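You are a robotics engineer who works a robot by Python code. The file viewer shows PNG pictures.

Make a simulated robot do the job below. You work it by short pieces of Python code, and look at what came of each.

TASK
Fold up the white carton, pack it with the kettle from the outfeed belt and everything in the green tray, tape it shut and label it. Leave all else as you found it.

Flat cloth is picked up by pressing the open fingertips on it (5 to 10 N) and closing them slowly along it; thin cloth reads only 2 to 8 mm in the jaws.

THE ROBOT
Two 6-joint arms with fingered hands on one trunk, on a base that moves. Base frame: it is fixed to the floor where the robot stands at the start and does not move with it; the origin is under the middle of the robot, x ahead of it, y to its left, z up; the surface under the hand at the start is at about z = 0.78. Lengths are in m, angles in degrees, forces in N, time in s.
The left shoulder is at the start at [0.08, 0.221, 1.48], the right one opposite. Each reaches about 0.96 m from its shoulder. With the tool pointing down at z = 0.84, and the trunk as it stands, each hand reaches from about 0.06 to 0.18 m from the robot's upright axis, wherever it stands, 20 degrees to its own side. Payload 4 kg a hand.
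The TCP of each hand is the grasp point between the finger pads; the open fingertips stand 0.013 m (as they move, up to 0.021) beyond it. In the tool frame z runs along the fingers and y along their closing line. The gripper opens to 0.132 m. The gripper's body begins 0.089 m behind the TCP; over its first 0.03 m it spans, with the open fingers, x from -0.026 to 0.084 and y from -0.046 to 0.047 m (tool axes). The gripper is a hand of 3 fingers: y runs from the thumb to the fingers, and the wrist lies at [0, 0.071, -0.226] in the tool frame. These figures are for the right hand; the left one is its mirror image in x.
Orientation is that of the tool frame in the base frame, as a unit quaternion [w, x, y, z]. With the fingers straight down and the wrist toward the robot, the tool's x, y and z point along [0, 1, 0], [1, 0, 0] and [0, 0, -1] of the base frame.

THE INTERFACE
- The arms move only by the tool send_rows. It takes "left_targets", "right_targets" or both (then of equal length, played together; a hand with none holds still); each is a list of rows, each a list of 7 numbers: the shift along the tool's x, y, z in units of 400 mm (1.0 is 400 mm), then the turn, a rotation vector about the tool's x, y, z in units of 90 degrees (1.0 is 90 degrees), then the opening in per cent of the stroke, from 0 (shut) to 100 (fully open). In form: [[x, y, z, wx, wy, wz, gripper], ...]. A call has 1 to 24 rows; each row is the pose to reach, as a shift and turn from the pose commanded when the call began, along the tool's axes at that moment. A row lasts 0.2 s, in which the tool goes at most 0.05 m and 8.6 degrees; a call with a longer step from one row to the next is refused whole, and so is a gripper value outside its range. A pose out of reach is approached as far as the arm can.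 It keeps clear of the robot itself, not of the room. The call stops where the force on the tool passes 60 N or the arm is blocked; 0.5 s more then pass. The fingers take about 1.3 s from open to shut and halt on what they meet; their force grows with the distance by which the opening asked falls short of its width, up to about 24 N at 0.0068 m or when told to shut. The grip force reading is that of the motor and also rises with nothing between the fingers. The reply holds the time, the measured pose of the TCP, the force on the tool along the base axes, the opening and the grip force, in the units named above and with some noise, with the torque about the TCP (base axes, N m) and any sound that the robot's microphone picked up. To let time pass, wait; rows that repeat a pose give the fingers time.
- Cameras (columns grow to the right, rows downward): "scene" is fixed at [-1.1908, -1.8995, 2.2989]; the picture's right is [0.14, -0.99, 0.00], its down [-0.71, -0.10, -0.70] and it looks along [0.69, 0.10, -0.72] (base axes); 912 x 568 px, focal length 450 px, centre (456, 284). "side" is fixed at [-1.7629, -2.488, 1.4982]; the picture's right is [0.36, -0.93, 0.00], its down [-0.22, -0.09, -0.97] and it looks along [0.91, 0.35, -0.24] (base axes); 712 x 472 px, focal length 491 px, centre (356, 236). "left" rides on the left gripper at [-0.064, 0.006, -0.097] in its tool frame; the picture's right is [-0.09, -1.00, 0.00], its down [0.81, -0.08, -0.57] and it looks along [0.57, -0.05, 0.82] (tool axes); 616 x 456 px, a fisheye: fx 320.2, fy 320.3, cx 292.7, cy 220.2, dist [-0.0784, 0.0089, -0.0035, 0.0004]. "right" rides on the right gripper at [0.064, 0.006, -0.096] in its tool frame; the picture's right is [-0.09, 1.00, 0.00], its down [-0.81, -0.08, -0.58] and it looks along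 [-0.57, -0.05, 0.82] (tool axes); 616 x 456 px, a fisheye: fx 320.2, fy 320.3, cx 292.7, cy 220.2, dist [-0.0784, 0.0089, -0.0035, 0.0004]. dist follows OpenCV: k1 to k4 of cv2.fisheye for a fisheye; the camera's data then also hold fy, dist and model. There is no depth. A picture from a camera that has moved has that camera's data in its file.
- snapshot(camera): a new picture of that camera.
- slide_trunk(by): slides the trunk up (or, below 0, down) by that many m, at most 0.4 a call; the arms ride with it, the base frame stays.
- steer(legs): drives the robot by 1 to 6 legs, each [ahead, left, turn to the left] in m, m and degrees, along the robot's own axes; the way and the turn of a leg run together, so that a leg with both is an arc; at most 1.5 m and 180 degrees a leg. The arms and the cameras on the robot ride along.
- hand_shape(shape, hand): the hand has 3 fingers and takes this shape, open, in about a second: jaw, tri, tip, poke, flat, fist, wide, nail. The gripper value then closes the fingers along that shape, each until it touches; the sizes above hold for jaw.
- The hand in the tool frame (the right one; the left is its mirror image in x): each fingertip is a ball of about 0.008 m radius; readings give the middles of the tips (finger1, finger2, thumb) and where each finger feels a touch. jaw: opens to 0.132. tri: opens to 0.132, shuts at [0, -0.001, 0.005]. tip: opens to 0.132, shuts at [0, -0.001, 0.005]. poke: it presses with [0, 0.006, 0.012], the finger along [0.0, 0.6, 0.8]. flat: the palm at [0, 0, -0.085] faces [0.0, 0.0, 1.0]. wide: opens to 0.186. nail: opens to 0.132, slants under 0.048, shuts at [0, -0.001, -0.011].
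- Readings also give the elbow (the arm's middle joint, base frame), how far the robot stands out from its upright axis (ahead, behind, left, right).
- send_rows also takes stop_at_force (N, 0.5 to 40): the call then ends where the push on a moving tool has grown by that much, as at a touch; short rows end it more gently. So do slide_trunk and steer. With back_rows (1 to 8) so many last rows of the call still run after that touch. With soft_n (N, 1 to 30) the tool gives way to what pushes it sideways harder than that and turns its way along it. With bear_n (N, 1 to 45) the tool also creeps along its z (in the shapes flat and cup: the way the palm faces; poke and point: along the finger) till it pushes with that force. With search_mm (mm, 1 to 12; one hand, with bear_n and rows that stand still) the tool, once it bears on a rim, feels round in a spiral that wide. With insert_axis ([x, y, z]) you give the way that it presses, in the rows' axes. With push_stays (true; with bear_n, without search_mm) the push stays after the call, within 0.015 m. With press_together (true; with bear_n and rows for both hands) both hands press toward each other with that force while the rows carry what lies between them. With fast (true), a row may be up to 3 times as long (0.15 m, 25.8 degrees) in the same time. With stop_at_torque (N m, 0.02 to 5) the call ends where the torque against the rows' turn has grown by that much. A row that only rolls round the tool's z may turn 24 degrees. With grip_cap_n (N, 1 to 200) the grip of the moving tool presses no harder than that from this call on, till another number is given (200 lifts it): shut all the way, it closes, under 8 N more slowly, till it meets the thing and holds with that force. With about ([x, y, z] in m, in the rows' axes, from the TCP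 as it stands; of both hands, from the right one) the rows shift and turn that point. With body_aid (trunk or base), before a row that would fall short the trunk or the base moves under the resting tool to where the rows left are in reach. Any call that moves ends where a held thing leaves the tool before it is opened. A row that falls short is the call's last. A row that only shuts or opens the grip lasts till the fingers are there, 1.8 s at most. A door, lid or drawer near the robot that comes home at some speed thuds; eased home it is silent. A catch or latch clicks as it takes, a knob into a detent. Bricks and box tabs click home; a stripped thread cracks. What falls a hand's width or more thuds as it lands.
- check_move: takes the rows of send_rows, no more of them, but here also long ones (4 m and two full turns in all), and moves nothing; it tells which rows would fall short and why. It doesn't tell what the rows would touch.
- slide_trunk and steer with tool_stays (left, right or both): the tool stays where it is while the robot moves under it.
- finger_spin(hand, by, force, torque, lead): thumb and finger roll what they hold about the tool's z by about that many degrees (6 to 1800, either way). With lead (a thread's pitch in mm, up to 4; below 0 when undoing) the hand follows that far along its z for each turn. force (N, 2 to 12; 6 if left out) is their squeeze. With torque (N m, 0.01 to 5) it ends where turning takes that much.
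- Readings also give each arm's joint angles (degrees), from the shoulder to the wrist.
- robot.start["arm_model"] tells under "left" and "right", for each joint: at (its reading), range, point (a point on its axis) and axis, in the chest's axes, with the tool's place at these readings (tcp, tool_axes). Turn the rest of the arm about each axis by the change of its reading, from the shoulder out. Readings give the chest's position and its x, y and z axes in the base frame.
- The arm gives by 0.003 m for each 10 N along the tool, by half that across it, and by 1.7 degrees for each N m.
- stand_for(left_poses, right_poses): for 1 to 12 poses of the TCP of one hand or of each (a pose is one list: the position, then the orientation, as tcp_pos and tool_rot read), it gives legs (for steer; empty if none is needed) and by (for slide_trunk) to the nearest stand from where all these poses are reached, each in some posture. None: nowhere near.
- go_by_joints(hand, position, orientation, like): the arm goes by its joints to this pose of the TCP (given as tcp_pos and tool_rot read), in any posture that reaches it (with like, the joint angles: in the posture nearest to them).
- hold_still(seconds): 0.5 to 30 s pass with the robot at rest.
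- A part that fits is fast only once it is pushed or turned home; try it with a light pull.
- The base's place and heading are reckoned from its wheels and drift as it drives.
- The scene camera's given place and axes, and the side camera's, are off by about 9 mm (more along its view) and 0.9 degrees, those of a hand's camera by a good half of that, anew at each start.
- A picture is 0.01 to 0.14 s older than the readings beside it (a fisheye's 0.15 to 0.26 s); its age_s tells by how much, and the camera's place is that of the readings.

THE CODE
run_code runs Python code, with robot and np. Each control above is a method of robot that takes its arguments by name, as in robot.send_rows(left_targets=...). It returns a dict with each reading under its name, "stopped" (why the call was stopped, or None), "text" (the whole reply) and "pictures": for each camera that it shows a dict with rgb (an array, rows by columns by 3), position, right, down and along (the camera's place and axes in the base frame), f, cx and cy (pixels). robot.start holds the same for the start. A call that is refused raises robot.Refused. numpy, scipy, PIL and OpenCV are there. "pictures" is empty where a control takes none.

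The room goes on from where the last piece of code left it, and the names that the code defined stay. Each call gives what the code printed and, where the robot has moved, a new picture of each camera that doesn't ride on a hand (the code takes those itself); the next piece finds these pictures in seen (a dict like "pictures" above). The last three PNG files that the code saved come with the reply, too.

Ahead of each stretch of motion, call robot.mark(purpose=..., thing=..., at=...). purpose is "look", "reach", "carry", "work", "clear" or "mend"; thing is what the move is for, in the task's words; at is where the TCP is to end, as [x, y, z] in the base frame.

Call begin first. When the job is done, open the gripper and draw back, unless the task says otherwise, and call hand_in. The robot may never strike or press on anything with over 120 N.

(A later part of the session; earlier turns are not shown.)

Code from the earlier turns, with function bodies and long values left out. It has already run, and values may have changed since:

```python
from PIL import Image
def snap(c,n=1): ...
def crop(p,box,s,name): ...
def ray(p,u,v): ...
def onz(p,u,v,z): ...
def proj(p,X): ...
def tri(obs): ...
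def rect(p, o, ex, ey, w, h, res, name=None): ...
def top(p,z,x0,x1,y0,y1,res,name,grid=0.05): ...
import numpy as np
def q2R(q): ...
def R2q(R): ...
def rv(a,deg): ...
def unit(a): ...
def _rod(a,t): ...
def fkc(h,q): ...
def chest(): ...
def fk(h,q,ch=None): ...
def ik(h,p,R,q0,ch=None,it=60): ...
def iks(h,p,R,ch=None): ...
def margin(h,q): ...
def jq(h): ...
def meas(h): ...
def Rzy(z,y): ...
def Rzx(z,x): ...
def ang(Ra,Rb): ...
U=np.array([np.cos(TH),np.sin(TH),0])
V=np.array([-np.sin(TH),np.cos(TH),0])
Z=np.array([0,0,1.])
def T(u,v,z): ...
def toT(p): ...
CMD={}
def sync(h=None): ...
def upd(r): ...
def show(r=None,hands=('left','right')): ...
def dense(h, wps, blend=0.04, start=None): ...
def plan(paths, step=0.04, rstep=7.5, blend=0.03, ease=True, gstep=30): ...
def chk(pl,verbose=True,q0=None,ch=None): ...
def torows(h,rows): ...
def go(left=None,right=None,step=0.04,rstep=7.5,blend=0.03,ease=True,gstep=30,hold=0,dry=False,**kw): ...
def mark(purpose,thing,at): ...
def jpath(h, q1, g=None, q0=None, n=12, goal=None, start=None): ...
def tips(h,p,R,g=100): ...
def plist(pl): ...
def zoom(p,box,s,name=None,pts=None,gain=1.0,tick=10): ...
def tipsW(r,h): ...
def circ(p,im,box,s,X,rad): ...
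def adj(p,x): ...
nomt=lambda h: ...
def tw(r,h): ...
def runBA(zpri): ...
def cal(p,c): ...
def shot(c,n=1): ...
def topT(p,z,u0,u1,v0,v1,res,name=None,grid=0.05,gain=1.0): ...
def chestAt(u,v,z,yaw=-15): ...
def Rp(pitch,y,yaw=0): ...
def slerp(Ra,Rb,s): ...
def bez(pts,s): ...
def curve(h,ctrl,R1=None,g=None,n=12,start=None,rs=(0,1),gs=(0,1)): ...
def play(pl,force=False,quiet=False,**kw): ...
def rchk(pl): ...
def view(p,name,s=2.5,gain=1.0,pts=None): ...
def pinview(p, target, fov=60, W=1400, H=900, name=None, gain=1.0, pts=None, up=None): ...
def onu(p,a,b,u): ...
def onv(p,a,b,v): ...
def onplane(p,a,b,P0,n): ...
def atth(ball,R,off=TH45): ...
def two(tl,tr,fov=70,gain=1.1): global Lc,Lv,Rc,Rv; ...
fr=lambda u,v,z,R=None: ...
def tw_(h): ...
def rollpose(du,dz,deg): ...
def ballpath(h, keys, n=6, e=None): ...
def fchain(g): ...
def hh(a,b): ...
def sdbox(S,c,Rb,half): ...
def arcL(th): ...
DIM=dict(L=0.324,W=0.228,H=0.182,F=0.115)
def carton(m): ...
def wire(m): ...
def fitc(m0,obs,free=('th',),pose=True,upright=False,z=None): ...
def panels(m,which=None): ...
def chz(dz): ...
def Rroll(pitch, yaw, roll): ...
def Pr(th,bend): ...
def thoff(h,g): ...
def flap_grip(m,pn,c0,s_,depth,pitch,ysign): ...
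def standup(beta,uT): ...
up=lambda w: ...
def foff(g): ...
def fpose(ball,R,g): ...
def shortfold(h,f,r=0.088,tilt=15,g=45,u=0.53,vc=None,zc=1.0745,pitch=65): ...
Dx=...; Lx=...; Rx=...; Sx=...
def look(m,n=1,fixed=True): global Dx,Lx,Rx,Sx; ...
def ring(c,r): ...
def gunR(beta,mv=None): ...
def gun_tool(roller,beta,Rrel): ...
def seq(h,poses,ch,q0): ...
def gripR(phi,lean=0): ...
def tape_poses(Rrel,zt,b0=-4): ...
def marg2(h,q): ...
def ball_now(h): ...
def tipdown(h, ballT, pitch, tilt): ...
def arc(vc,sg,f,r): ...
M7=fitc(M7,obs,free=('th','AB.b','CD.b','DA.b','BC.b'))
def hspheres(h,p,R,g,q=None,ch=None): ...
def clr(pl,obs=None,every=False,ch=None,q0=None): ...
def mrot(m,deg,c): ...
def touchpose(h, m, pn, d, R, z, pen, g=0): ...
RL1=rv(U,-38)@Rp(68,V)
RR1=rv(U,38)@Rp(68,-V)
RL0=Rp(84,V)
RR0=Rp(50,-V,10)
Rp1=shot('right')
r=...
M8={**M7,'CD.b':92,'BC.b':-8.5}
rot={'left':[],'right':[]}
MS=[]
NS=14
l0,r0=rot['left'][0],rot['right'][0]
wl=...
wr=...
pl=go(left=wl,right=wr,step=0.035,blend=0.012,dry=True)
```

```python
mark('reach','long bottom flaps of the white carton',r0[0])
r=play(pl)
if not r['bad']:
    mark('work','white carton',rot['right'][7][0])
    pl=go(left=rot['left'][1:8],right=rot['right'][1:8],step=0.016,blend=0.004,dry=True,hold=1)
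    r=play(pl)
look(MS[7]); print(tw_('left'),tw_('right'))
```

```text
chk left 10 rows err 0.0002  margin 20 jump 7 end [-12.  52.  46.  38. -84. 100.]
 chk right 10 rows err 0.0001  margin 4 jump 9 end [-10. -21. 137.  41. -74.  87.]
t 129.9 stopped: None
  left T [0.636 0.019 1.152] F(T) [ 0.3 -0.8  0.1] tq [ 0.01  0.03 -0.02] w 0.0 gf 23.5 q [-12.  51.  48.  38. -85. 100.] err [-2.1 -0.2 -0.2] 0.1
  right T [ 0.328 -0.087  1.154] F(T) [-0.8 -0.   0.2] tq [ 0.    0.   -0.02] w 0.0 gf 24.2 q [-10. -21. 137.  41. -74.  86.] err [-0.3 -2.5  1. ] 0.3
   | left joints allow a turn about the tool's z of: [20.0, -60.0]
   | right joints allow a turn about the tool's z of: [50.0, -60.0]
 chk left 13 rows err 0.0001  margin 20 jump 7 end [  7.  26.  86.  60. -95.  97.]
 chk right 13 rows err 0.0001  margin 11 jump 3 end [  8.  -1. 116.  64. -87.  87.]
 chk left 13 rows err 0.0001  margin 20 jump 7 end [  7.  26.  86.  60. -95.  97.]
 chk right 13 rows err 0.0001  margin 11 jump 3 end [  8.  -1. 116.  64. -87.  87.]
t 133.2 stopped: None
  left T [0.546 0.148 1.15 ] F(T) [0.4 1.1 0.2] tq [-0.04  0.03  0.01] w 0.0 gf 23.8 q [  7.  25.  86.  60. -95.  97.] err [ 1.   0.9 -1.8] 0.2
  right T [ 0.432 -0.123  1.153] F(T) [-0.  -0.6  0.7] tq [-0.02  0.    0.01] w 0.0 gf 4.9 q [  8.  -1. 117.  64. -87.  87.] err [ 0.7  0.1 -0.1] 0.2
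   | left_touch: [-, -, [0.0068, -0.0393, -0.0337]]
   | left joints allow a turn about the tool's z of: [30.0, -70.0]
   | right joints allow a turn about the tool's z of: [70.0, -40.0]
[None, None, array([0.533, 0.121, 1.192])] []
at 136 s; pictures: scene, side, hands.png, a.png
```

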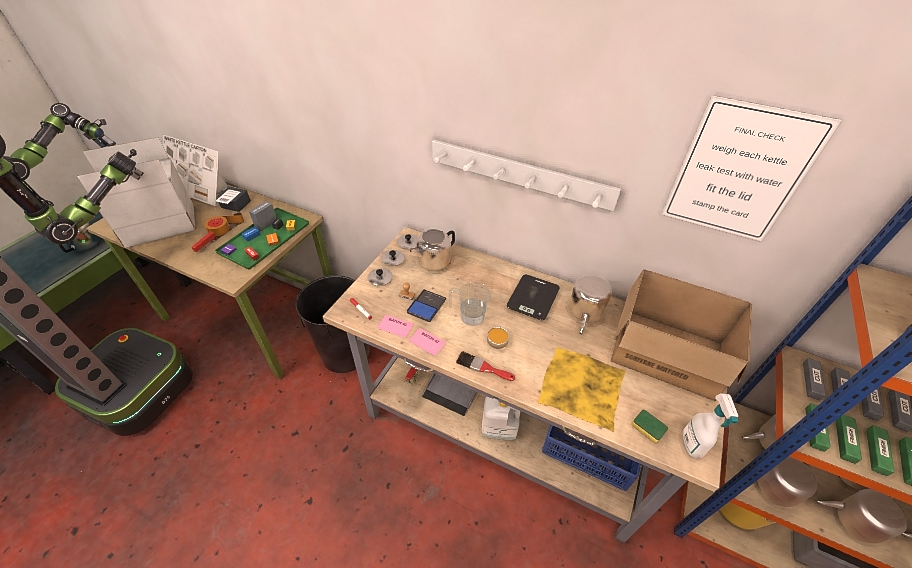

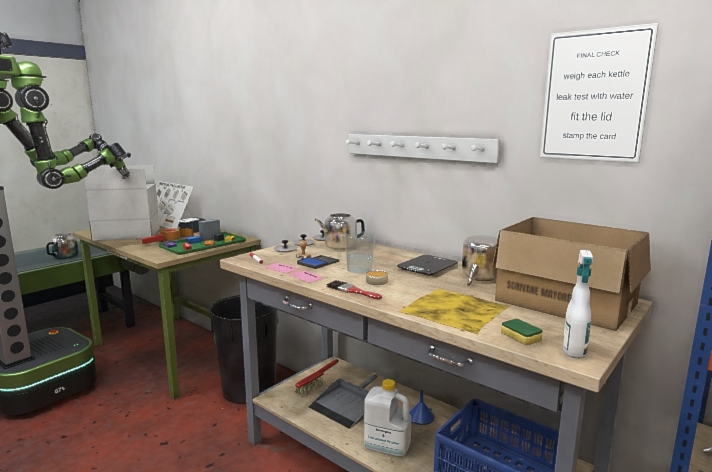

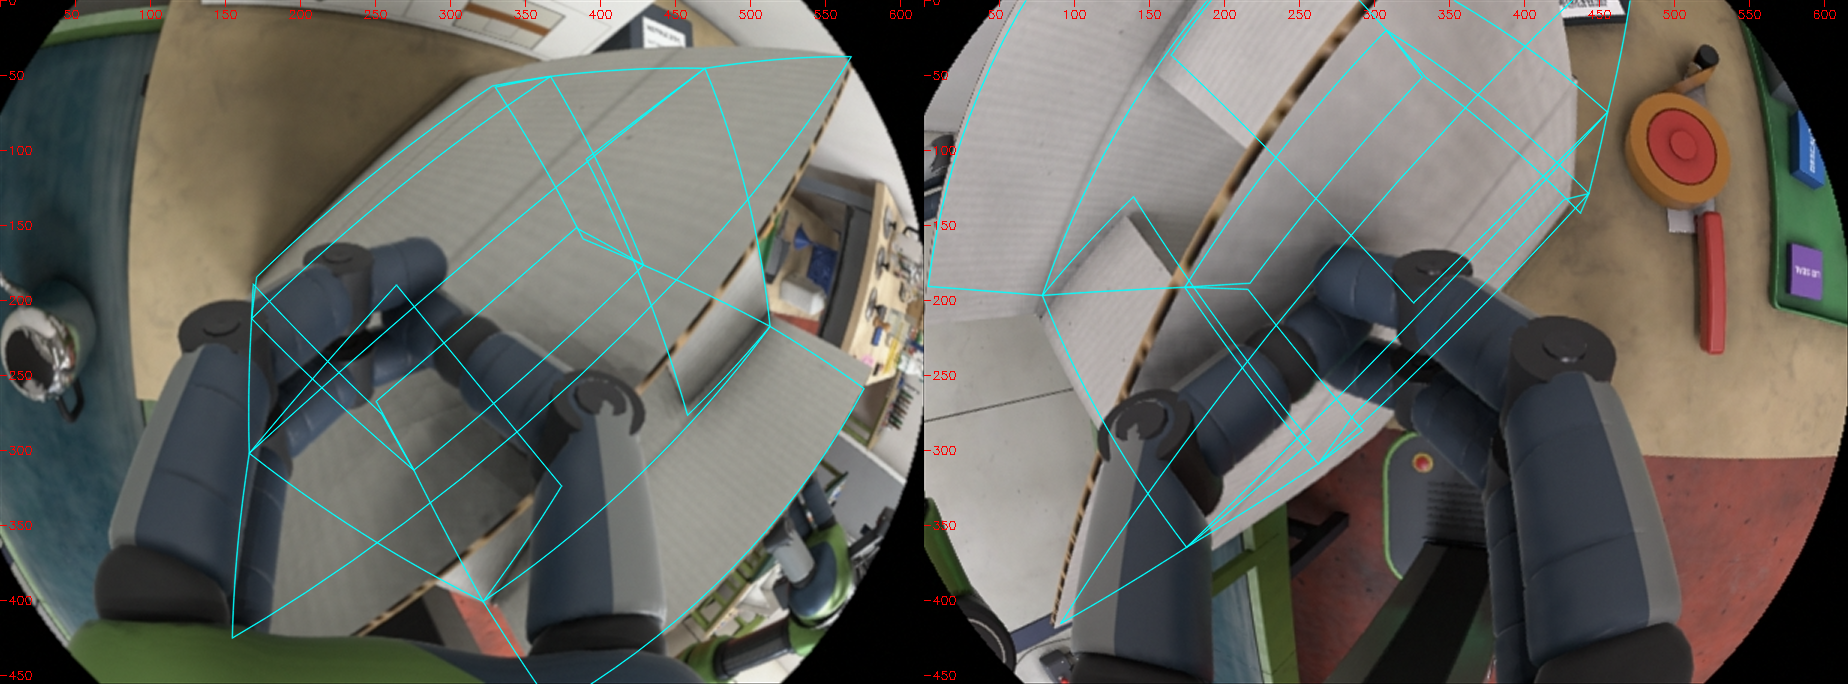

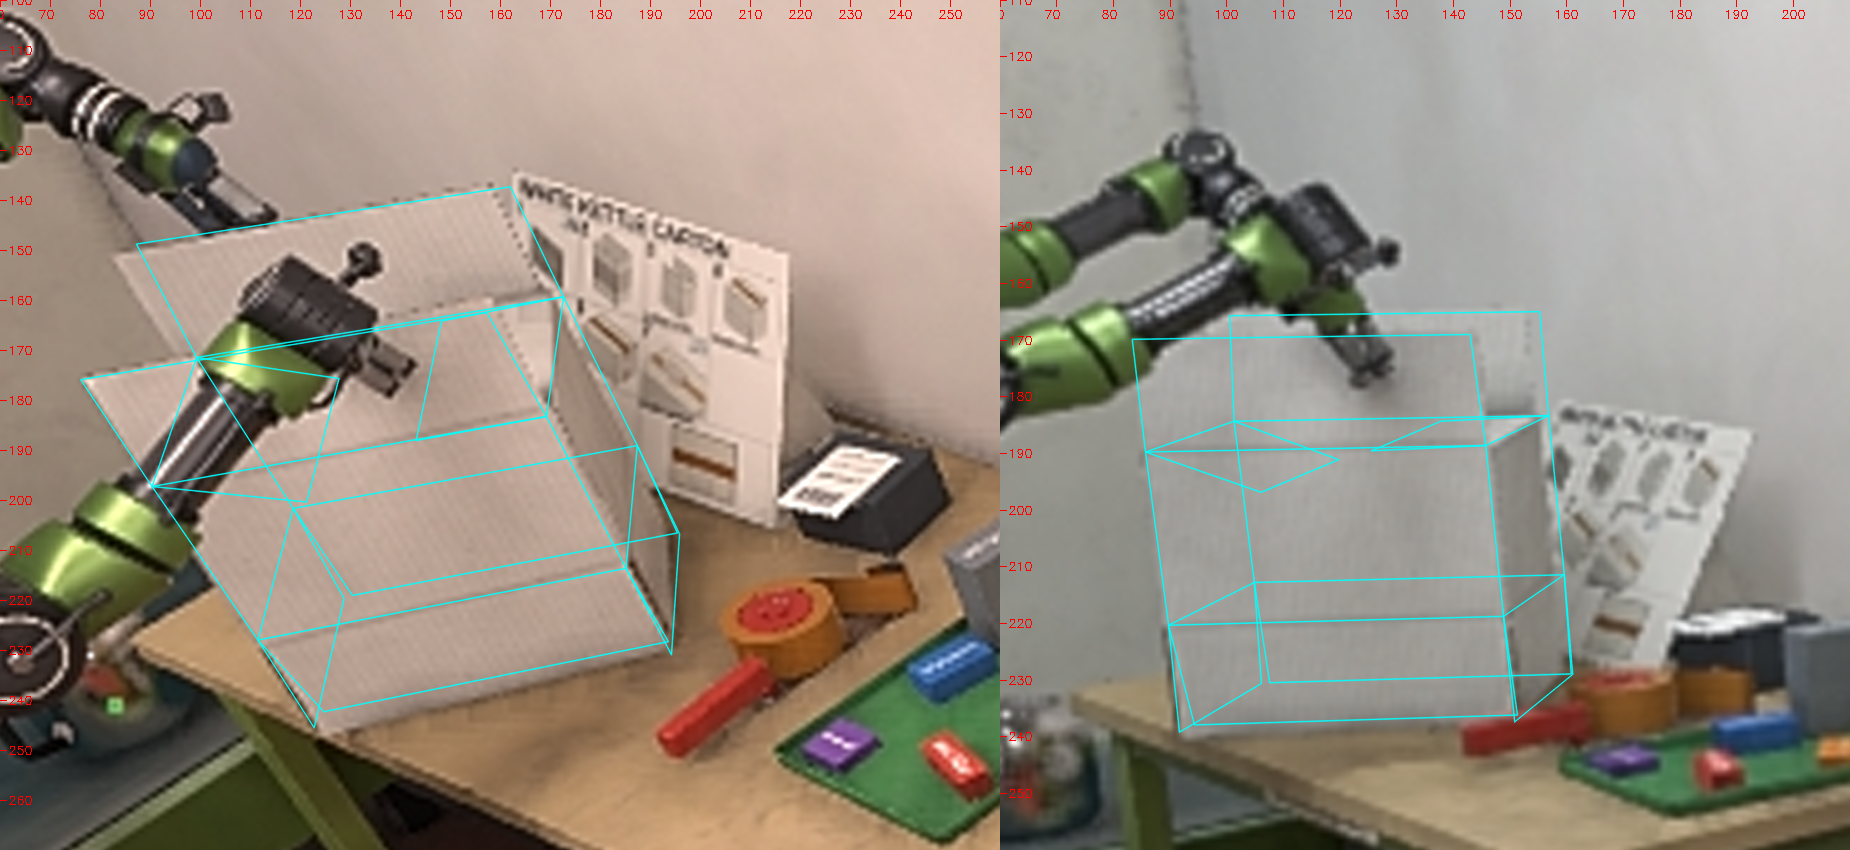

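```python
Rg=shot('right',4)
mark('work','white carton',rot['right'][-1][0])
pl=go(left=rot['left'][8:],right=rot['right'][8:],step=0.016,blend=0.004,dry=True,hold=1)
r=play(pl)
look(MS[-1]); print(tw_('left'),tw_('right'))
```

```text
chk left 11 rows err 0.0001  margin 18 jump 3 end [ 17.   3. 106.  81. -94.  91.]
 chk right 11 rows err 0.0001  margin 28 jump 4 end [  8.  18.  86.  79. -84.  88.]
 chk left 11 rows err 0.0001  margin 18 jump 3 end [ 17.   3. 106.  81. -94.  91.]
 chk right 11 rows err 0.0001  margin 28 jump 4 end [  8.  18.  86.  79. -84.  88.]
t 144.1 stopped: None
  left T [0.426 0.158 1.151] F(T) [-1.5  2.5 -0.6] tq [-0.08 -0.01 -0.07] w 0.0 gf 23.8 q [ 18.   3. 106.  82. -94.  91.] err [ 1.2 -0.2 -0.6] 0.1
  right T [ 0.541 -0.103  1.153] F(T) [ 0.4 -0.8 -0.3] tq [-0.01 -0.   -0.04] w 0.0 gf 8.8 q [  8.  18.  87.  78. -84.  89.] err [0.1 1.2 0. ] 0.1
   | left_touch: [-, -, [0.0021, -0.0373, -0.0262]]
   | right_touch: [-, -, [-0.0028, -0.0254, -0.0069]]
   | left joints allow a turn about the tool's z of: [30.0, -70.0]
   | right joints allow a turn about the tool's z of: [70.0, -50.0]
[None, None, array([0.414, 0.143, 1.193])] [None, None, array([ 0.536, -0.086,  1.173])]
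at 148 s; pictures: scene, side, hands.png, a.png
```

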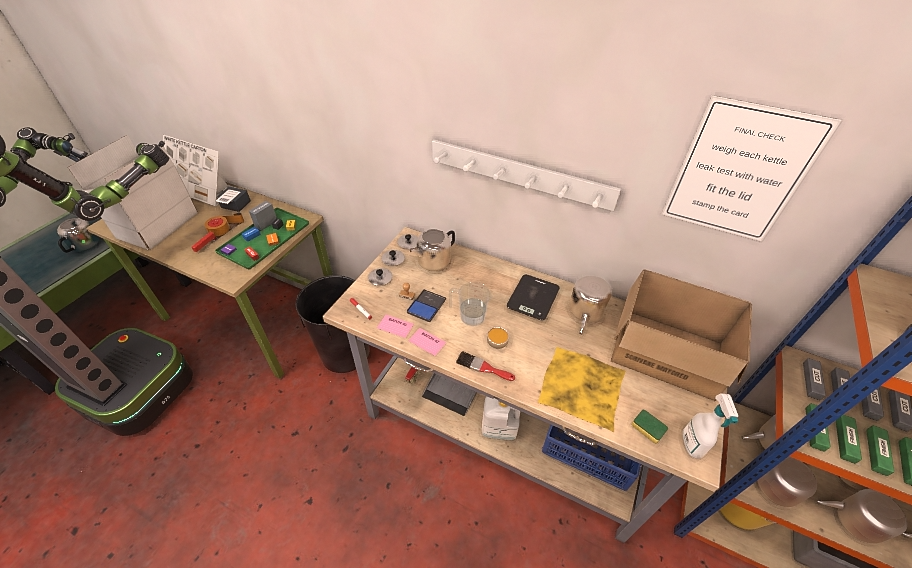

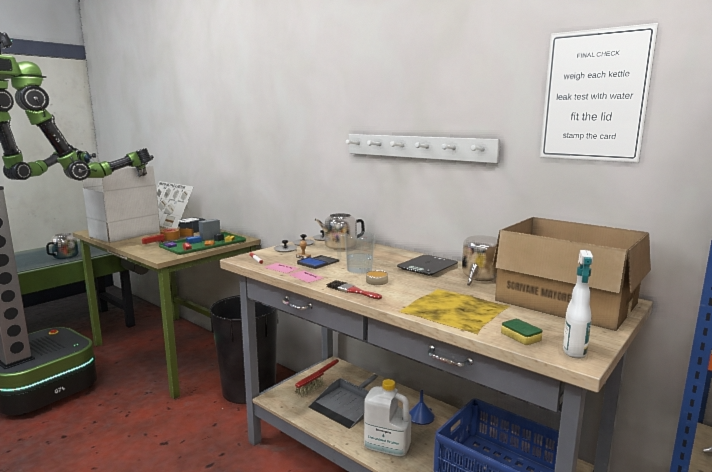

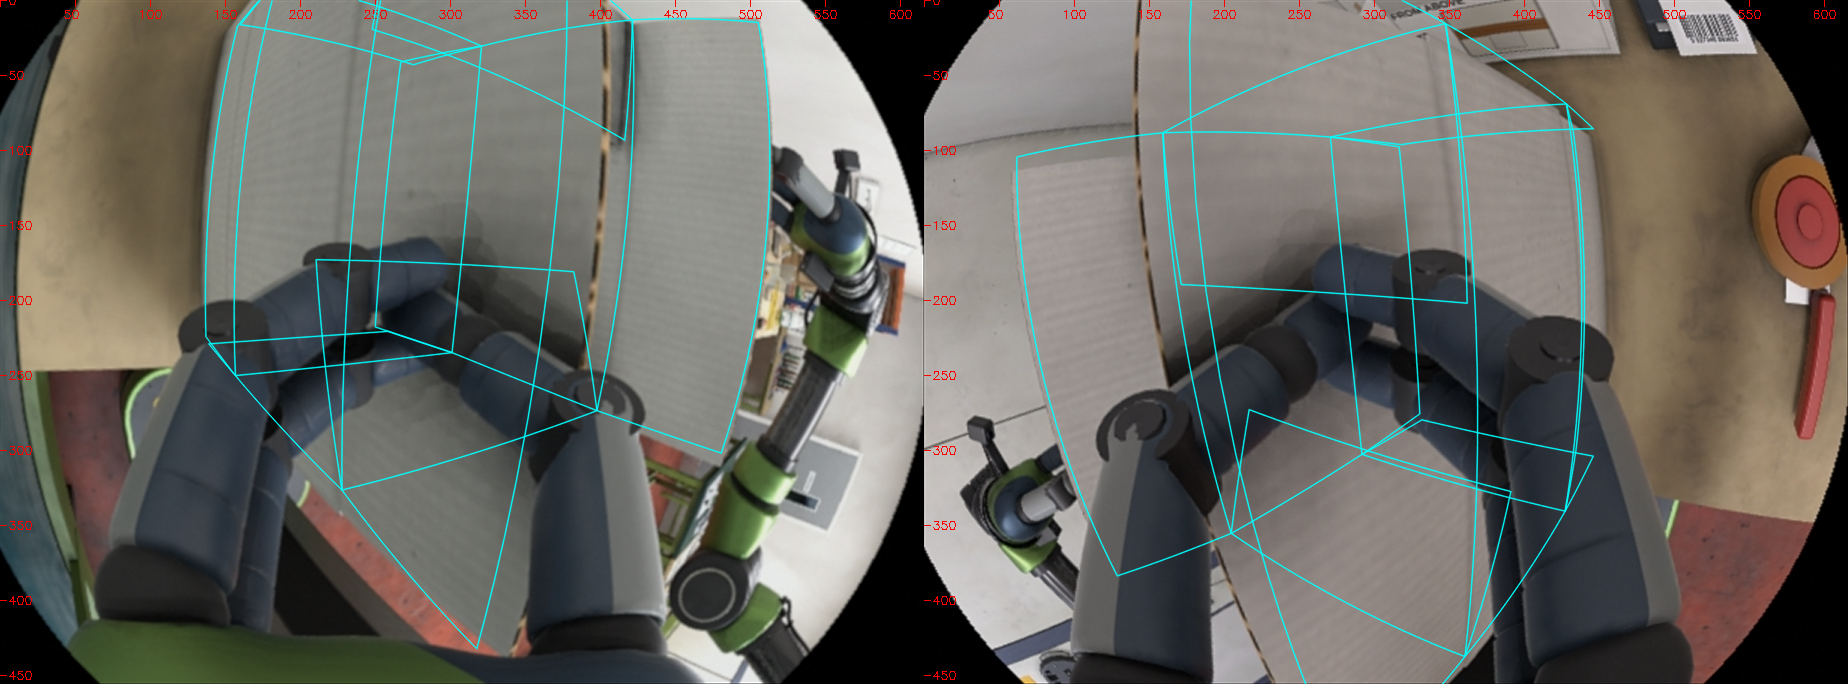

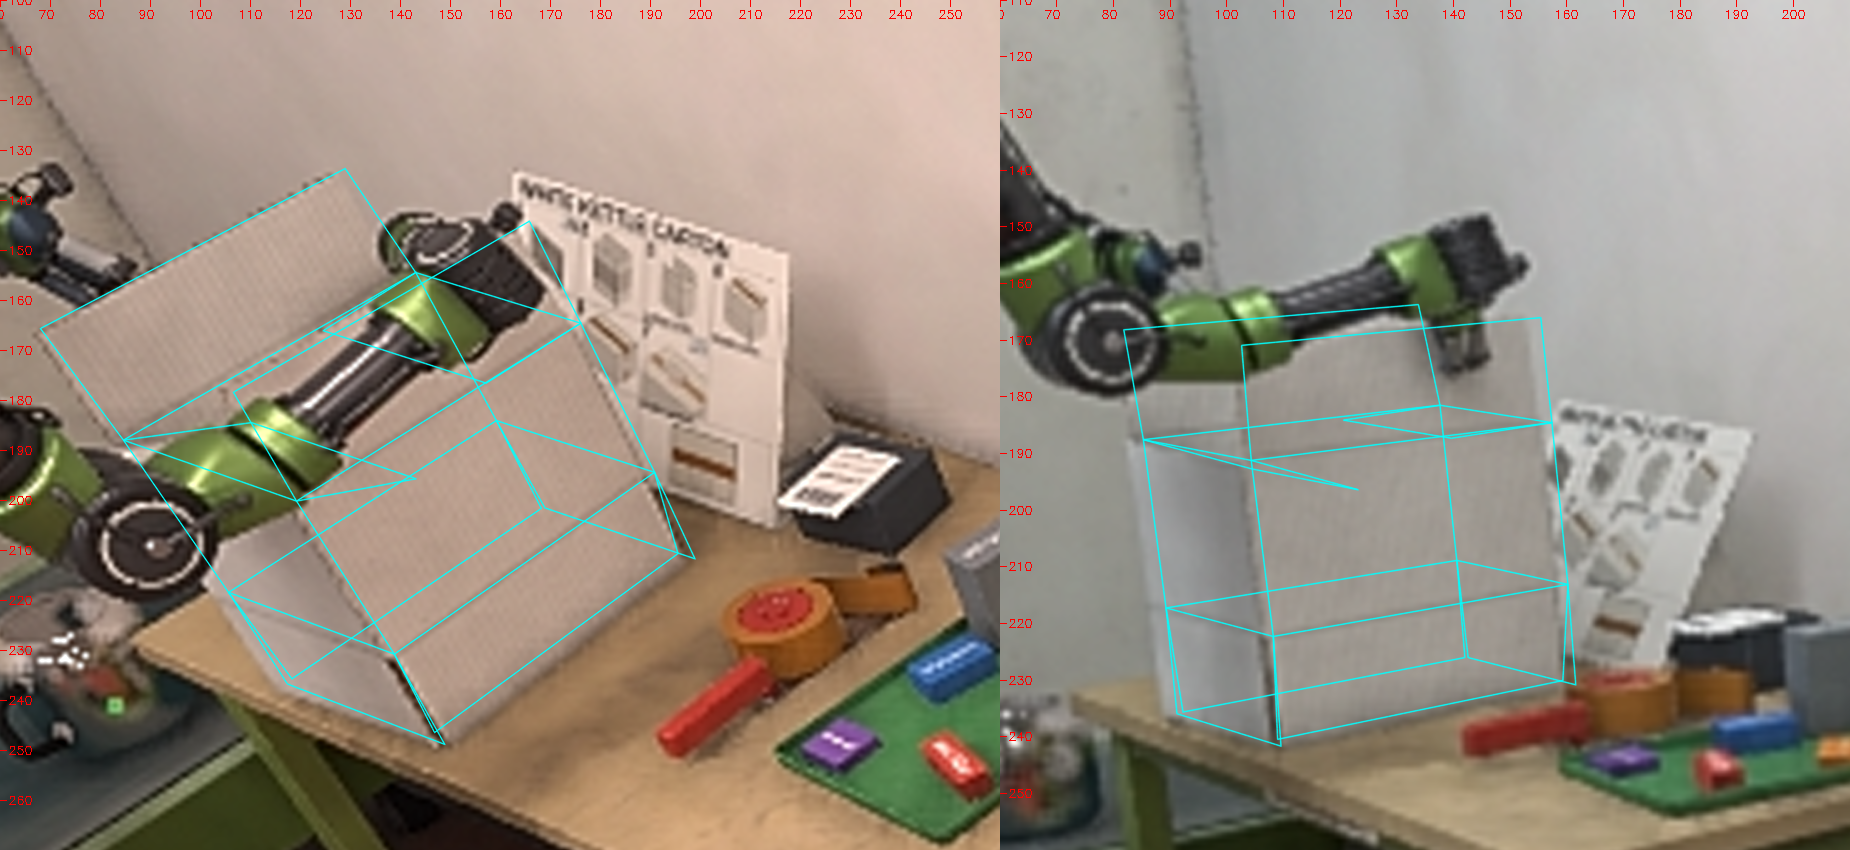

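```python
obs=[(Lx,'BC.b.B',338,440),(Lx,'DA.b.A',478,307),(Lx,'DA.b.D',506,16),(Lx,'D.b',420,15),(Rx,'BC.b.C',58,111),(Rx,'DA.t.D',443,88),
(Sx,'BC.b.B',68,166),(Sx,'BC.b.C',126,135),(Sx,'A.b',117.5,201),(Sx,'A.t',137.5,232),(Sx,'AB.t.A',146,250),(Sx,'DA.t.D',196.5,212),(Sx,'D.t',190,196),(Sx,'D.b',174.5,165.5),(Sx,'B.t',103,219),(Sx,'AB.t.B',115,238),
(Dx,'B.b',83,188),(Dx,'A.b',102,191.5),(Dx,'AB.t.A',108,242),(Dx,'DA.t.D',159.5,232),(Dx,'D.b',156,185)]
M9=fitc({**MS[-1],'DA.t':0,'BC.b':0,'DA.b':5},obs,free=('BC.b','DA.b','DA.t','AB.t'),upright=True,z=0.9855)
P=carton(M9); print({k_:toT(P[k_]).round(3) for k_ in P})
view(Lx,'l.png',2.2,pts=wire(M9)+[np.array([T(0.30,0.325,0.78),T(0.287,0.02,0.78),T(0.239,-0.69,0.78)])]); view(Rx,'r.png',2.2,pts=wire(M9))
```

```text
fit c [0.475 0.023 0.986] e1 [-1.    -0.013 -0.005] a [ 0.005 -0.002 -1.   ] {'BC.b': np.float64(-2.7), 'DA.b': np.float64(-0.8), 'DA.t': np.float64(1.8), 'AB.t': np.float64(-4.2)} res [1.8 0.5 0.6 0.3 1.2 1.5 1.2 2.3 0.2 0.6 0.9 0.6 1.8 0.7 0.8 0.2 0.8 1.2 0.6 1.8 0.8]
{'A.b': array([ 0.309, -0.093,  1.074]), 'B.b': array([0.311, 0.136, 1.074]), 'C.b': array([0.64 , 0.14 , 1.076]), 'D.b': array([ 0.638, -0.089,  1.076]), 'AB.b.A': array([ 0.414, -0.091,  1.031]), 'AB.b.B': array([0.416, 0.132, 1.031]), 'BC.b.B': array([0.313, 0.141, 1.188]), 'BC.b.C': array([0.636, 0.145, 1.19 ]), 'CD.b.C': array([0.526, 0.138, 1.071]), 'CD.b.D': array([ 0.524, -0.085,  1.071]), 'DA.b.D': array([ 0.634, -0.091,  1.19 ]), 'DA.b.A': array([ 0.311, -0.095,  1.188]), 'A.t': array([ 0.309, -0.094,  0.895]), 'B.t': array([0.312, 0.135, 0.895]), 'C.t': array([0.641, 0.139, 0.897]), 'D.t': array([ 0.638, -0.09 ,  0.897]), 'AB.t.A': array([ 0.302, -0.091,  0.782]), 'AB.t.B': array([0.304, 0.132, 0.781]), 'BC.t.B': array([0.315, 0.135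, 0.781]), 'BC.t.C': array([0.638, 0.139, 0.783]), 'CD.t.C': array([0.64 , 0.136, 0.783]), 'CD.t.D': array([ 0.638, -0.087,  0.783]), 'DA.t.D': array([ 0.636, -0.086,  0.783]), 'DA.t.A': array([ 0.313, -0.09 ,  0.781])}
at 148 s; pictures: l.png, r.png
```

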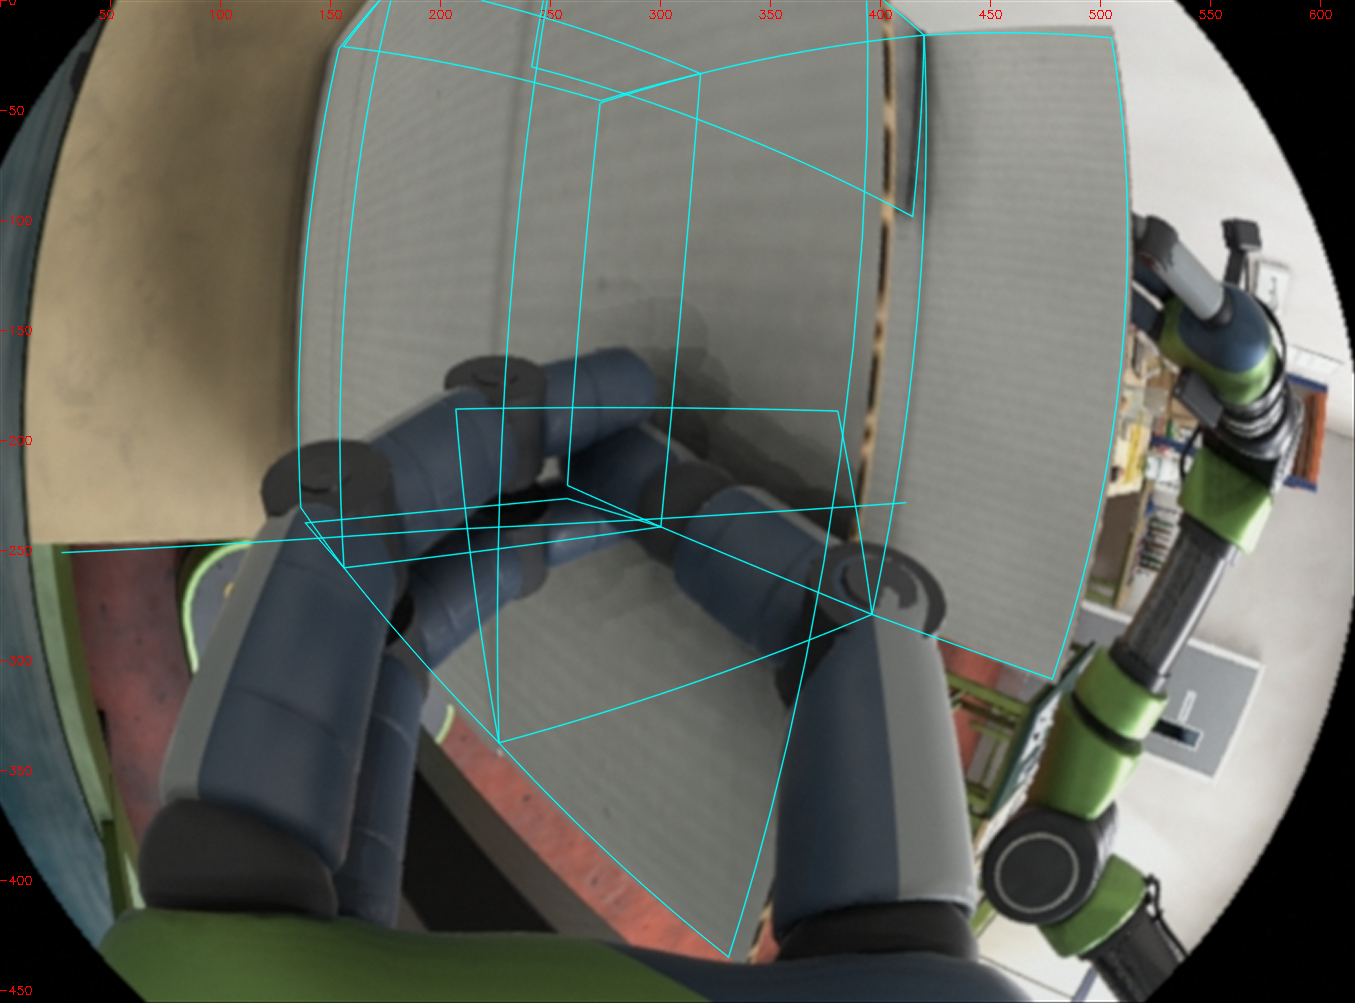

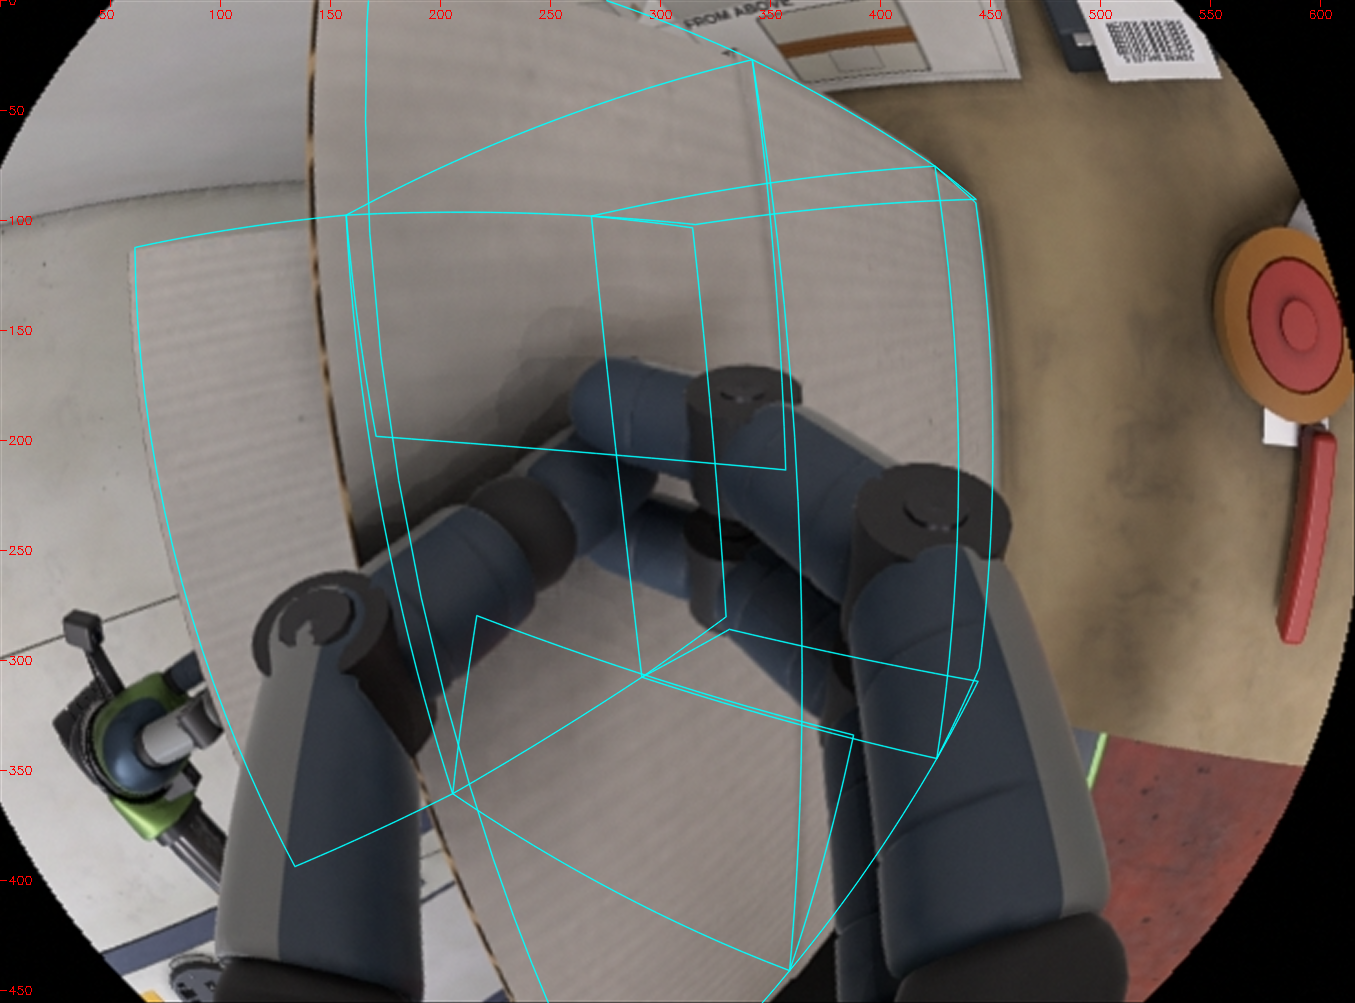

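```python
def hpts(h,g):
    # outer contact points of the closed/open hand tips (tool frame) with radii
    w=0.001+0.073*g/100 if g<12 else 0.008+0.066*g/100
    L_=[[0,-w,0.004,0.008],[0.012,w,0.004,0.008],[-0.012,w,0.004,0.008],[0,-w-0.009,0.011,0.0015],[0.015,w+0.008,0.011,0.0015],[-0.015,w+0.008,0.011,0.0015]]
    if g<12: L_+=[[0,-0.0254-w,-0.0069,0.001],[0,-0.0373-w,-0.0262,0.001]]
    return np.array(L_)
def longpose(h,m,f,r,s,tilt,pitch=68,g=0,zc=1.079,pen=0):
    # s: position along the seam from the carton centre (away from robot)
    sg=1 if h=='left' else -1; e=unit(-m['R'][:,0]*[1,1,0]); lat=np.cross(Z,e); yaw=np.degrees(np.arctan2(e@V,e@U))
    R=rv(Z,yaw)@rv(U,-sg*tilt)@Rp(pitch,sg*V)
    c=m['c']+e*s+sg*lat*DIM['W']/2; c[2]=zc
    fr=np.radians(f); d=-sg*lat*np.sin(fr)+Z*np.cos(fr); n=sg*lat*np.cos(fr)+Z*np.sin(fr)
    H=hpts(h,g); W_=H[:,:3]@R.T; ref=R@np.array([0,H[1,1],0.008])
    off=(W_@n-H[:,3]).min()
    return (c+d*(r-ref@d)+n*(0.0015-off-pen),R,g)
for h,s_ in (('left',-0.05),('right',0.066)):
    print(h,toT(CMD[h][0]),[toT(longpose(h,M9,f,0.072,s_,38)[0]) for f in (0,5,10)])
wl=[longpose('left',M9,f,r_,-0.05,t_) for f,r_,t_ in ((12,0.073,38),(23,0.075,38),(34,0.076,36),(45,0.076,33))]
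wr=[longpose('right',M9,f,r_,0.066,t_) for f,r_,t_ in ((12,0.073,38),(23,0.075,38),(34,0.076,36),(45,0.076,33))]
pl=go(left=wl,right=wr,step=0.014,blend=0.004,dry=True,hold=2); clr(pl)
mark('work','long bottom flaps of the white carton',wr[-1][0])
r=play(pl)
look({**M9,'BC.b':45,'DA.b':45}); print(tw_('left'),tw_('right'))
```

```text
left [0.425 0.158 1.152] [array([0.423, 0.156, 1.157]), array([0.423, 0.147, 1.158]), array([0.423, 0.14 , 1.159])]
right [ 0.541 -0.104  1.153] [array([ 0.542, -0.11 ,  1.157]), array([ 0.542, -0.101,  1.158]), array([ 0.542, -0.094,  1.159])]
 chk left 9 rows err 0.0001  margin 22 jump 3 end [  6.   1. 110.  73. -85.  95.]
 chk right 9 rows err 0.0002  margin 31 jump 3 end [  1.  18.  88.  71. -79.  91.]
 clear: {}
 chk left 9 rows err 0.0001  margin 22 jump 3 end [  6.   1. 110.  73. -85.  95.]
 chk right 9 rows err 0.0002  margin 31 jump 3 end [  1.  18.  88.  71. -79.  91.]
t 150.7 stopped: None
  left T [0.423 0.095 1.148] F(T) [-2.   6.7  3. ] tq [ 0.06  0.08 -0.09] w 0.0 gf 14.4 q [  7.   0. 111.  73. -85.  95.] err [-0.5  1.7  1.3] 0.1
  right T [ 0.543 -0.05   1.149] F(T) [ 1.9 -6.8  2.5] tq [-0.03  0.06  0.07] w 0.0 gf 14.1 q [  1.  18.  89.  71. -79.  92.] err [ 1.8 -2.3  2.2] 0.1
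   | left_mean force: [-0.98, 7.28, 2.3]
   | right_mean force: [0.59, -7.59, 2.43]
   | left joints allow a turn about the tool's z of: [50.0, -70.0]
   | right joints allow a turn about the tool's z of: [60.0, -60.0]
[] []
at 154 s; pictures: scene, side, hands.png, a.png
```

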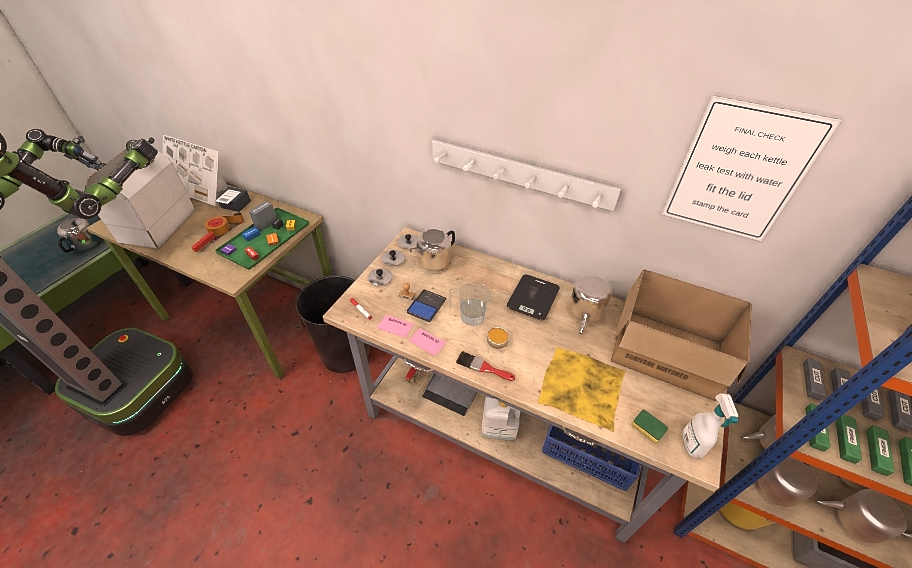

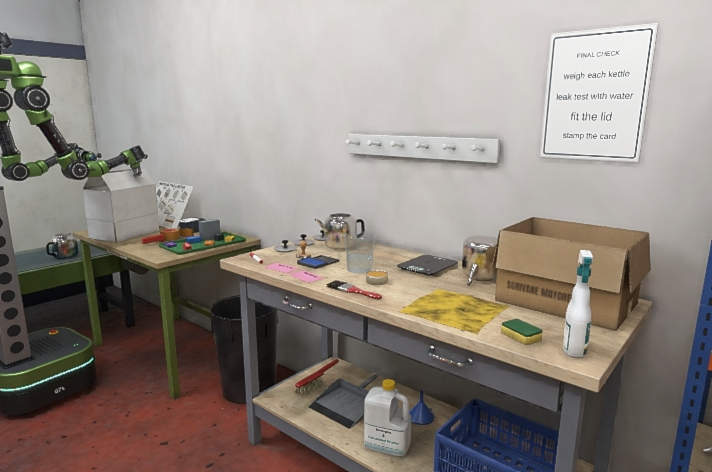

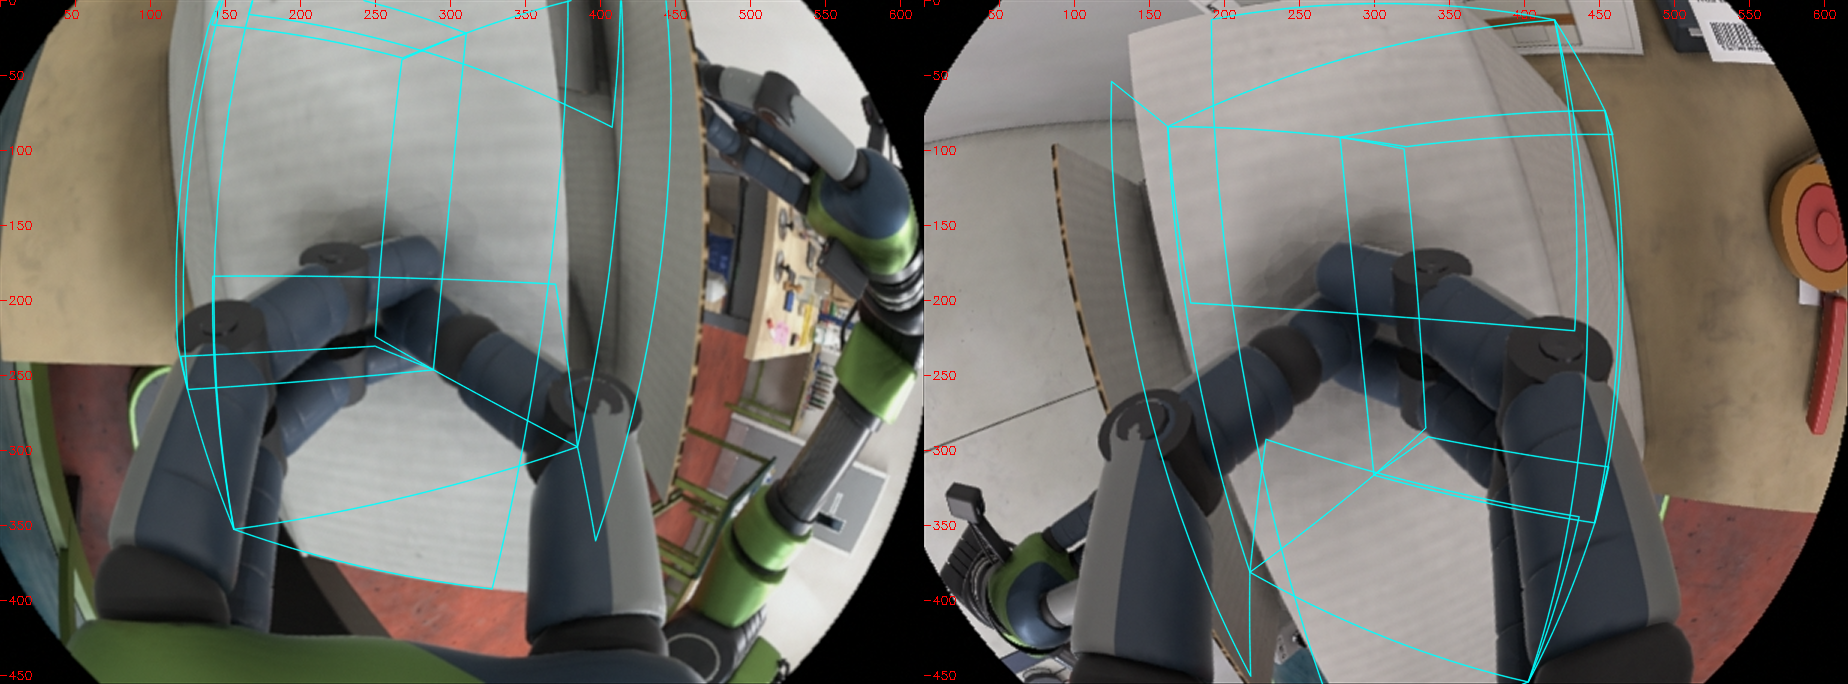

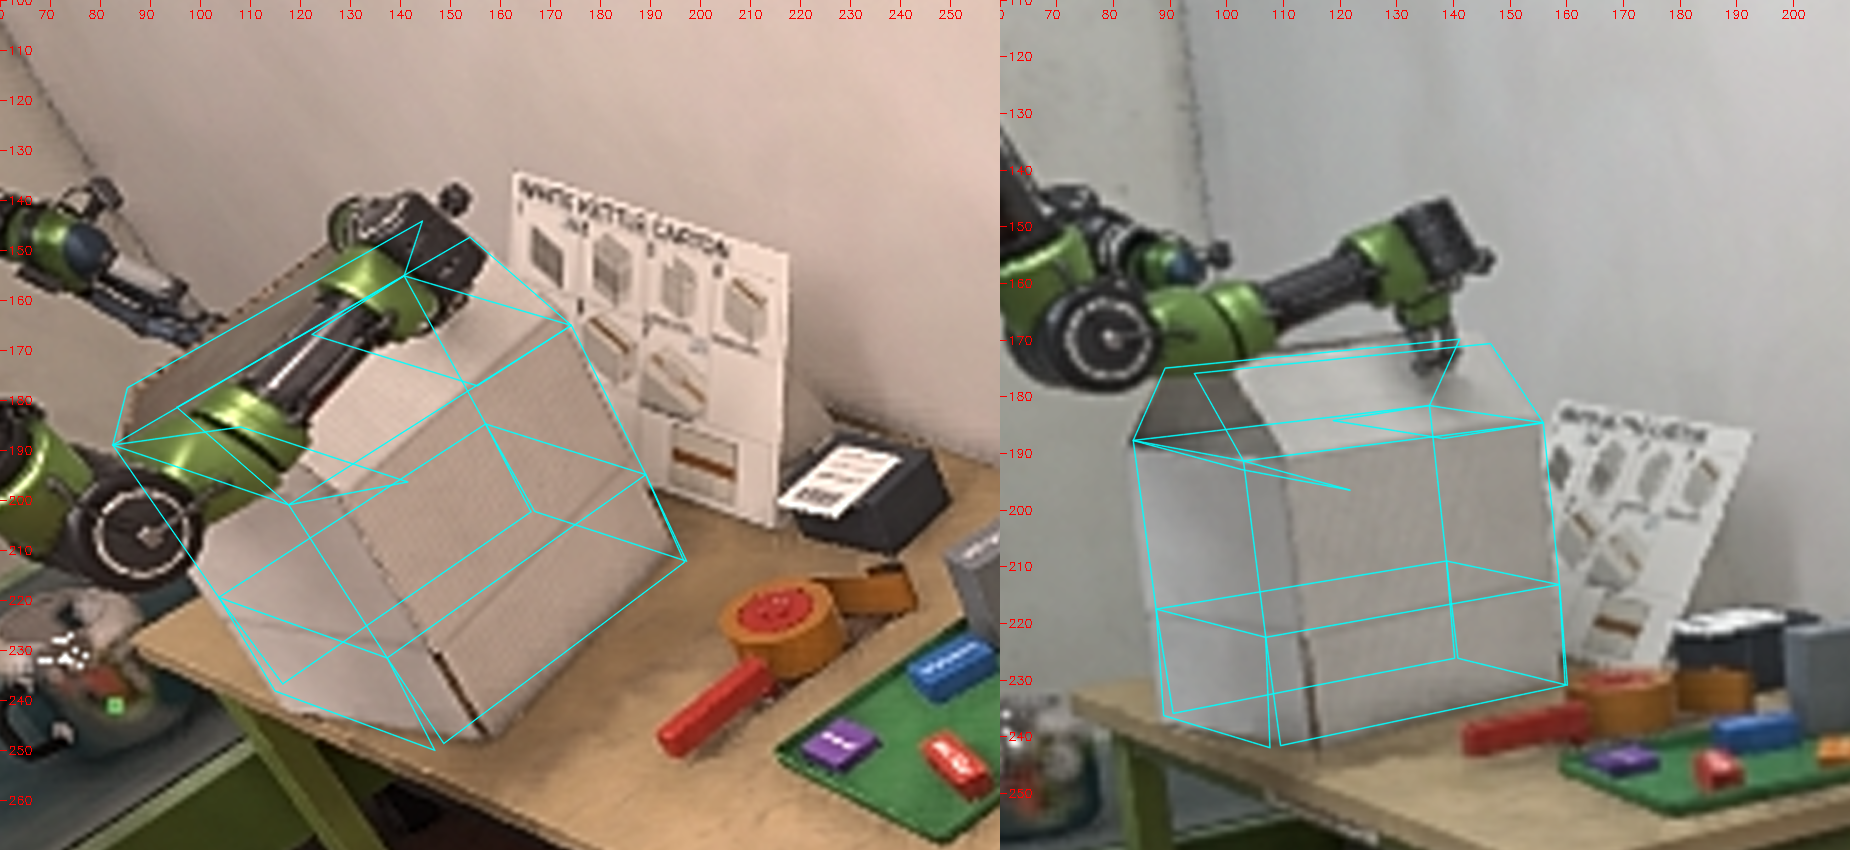

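```python
DIM.update(hl=0.0035)
_carton0=carton
def carton(m):
    P=_carton0(m); a=m['R'][:,2]
    for e,sg in (('b',-1),('t',1)):
        for pn in ('BC','DA'):
            for c_ in pn: P[pn+'.'+e+'.'+c_]=P[pn+'.'+e+'.'+c_]+sg*a*DIM['hl']
    return P
obs=[(Lx,'DA.b.A',438,347),(Rx,'DA.b.D',136,24),(Rx,'BC.b.C',86,96),(Rx,'D.b',368,15),(Lx,'CD.b.D',407,62),
(Sx,'A.b',126,196),(Sx,'A.t',147,230),(Sx,'AB.t.A',157,248),(Sx,'DA.t.D',194,210),(Sx,'D.t',187,195),(Sx,'D.b',171,163),(Sx,'B.b',83,190),(Sx,'BC.b.B',86,177),(Sx,'AB.t.B',116,241),
(Dx,'B.b',83,189),(Dx,'A.b',109.5,192),(Dx,'AB.t.A',116,242),(Dx,'DA.t.D',159,230),(Dx,'D.b',154.5,184),(Dx,'AB.t.B',89,237)]
M10=fitc({**M9,'BC.b':42,'DA.b':42,'R':rv(Z,8)@M9['R']},obs,free=('BC.b','DA.b','AB.t','th'))
P=carton(M10); print({k_:toT(P[k_]).round(3) for k_ in P})
a=zoom(Sx,(60,100,260,270),5,pts=wire(M10)); b_=zoom(Dx,(60,110,210,260),5.667,pts=wire(M10))
Image.fromarray(np.hstack([a[:850],b_[:850]])).save('a.png')
view(Lx,'l.png',2.2,pts=wire(M10)); view(Rx,'r.png',2.2,pts=wire(M10))
```

```text
fit c [0.471 0.023 0.986] e1 [-0.977 -0.212 -0.002] a [ 0.002  0.    -1.   ] {'BC.b': np.float64(38.5), 'DA.b': np.float64(38.6), 'AB.t': np.float64(0.2), 'th': np.float64(88.3)} res [2.3 1.5 0.3 4.2 2.  4.  1.3 0.8 0.1 4.2 1.3 3.2 0.2 1.4 1.1 1.3 1.1 0.8 0.6 0.6]
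{'A.b': array([ 0.331, -0.125,  1.076]), 'B.b': array([0.289, 0.1  , 1.076]), 'C.b': array([0.611, 0.17 , 1.076]), 'D.b': array([ 0.653, -0.055,  1.076]), 'AB.b.A': array([ 0.434, -0.102,  1.032]), 'AB.b.B': array([0.393, 0.117, 1.032]), 'BC.b.B': array([0.307, 0.032, 1.168]), 'BC.b.C': array([0.623, 0.1  , 1.169]), 'CD.b.C': array([0.499, 0.146, 1.072]), 'CD.b.D': array([ 0.54 , -0.073,  1.072]), 'DA.b.D': array([0.634, 0.014, 1.169]), 'DA.b.A': array([ 0.319, -0.055,  1.168]), 'A.t': array([ 0.331, -0.125,  0.897]), 'B.t': array([0.289, 0.1  , 0.897]), 'C.t': array([0.611, 0.17 , 0.897]), 'D.t': array([ 0.653, -0.055,  0.897]), 'AB.t.A': array([ 0.331, -0.122,  0.783]), 'AB.t.B': array([0.29 , 0.098, 0.783]), 'BC.t.B': array([0.292, 0.101, 0.779]), 'BC.t.C': array([0.608, 0.17 , 0.78 ]), 'CD.t.C': array([0.611, 0.167, 0.783]), 'CD.t.D': array([ 0.652, -0.052,  0.783]), 'DA.t.D': array([ 0.649, -0.052,  0.78 ]), 'DA.t.A': array([ 0.334, -0.121,  0.779])}
at 154 s; pictures: a.png, l.png, r.png
```

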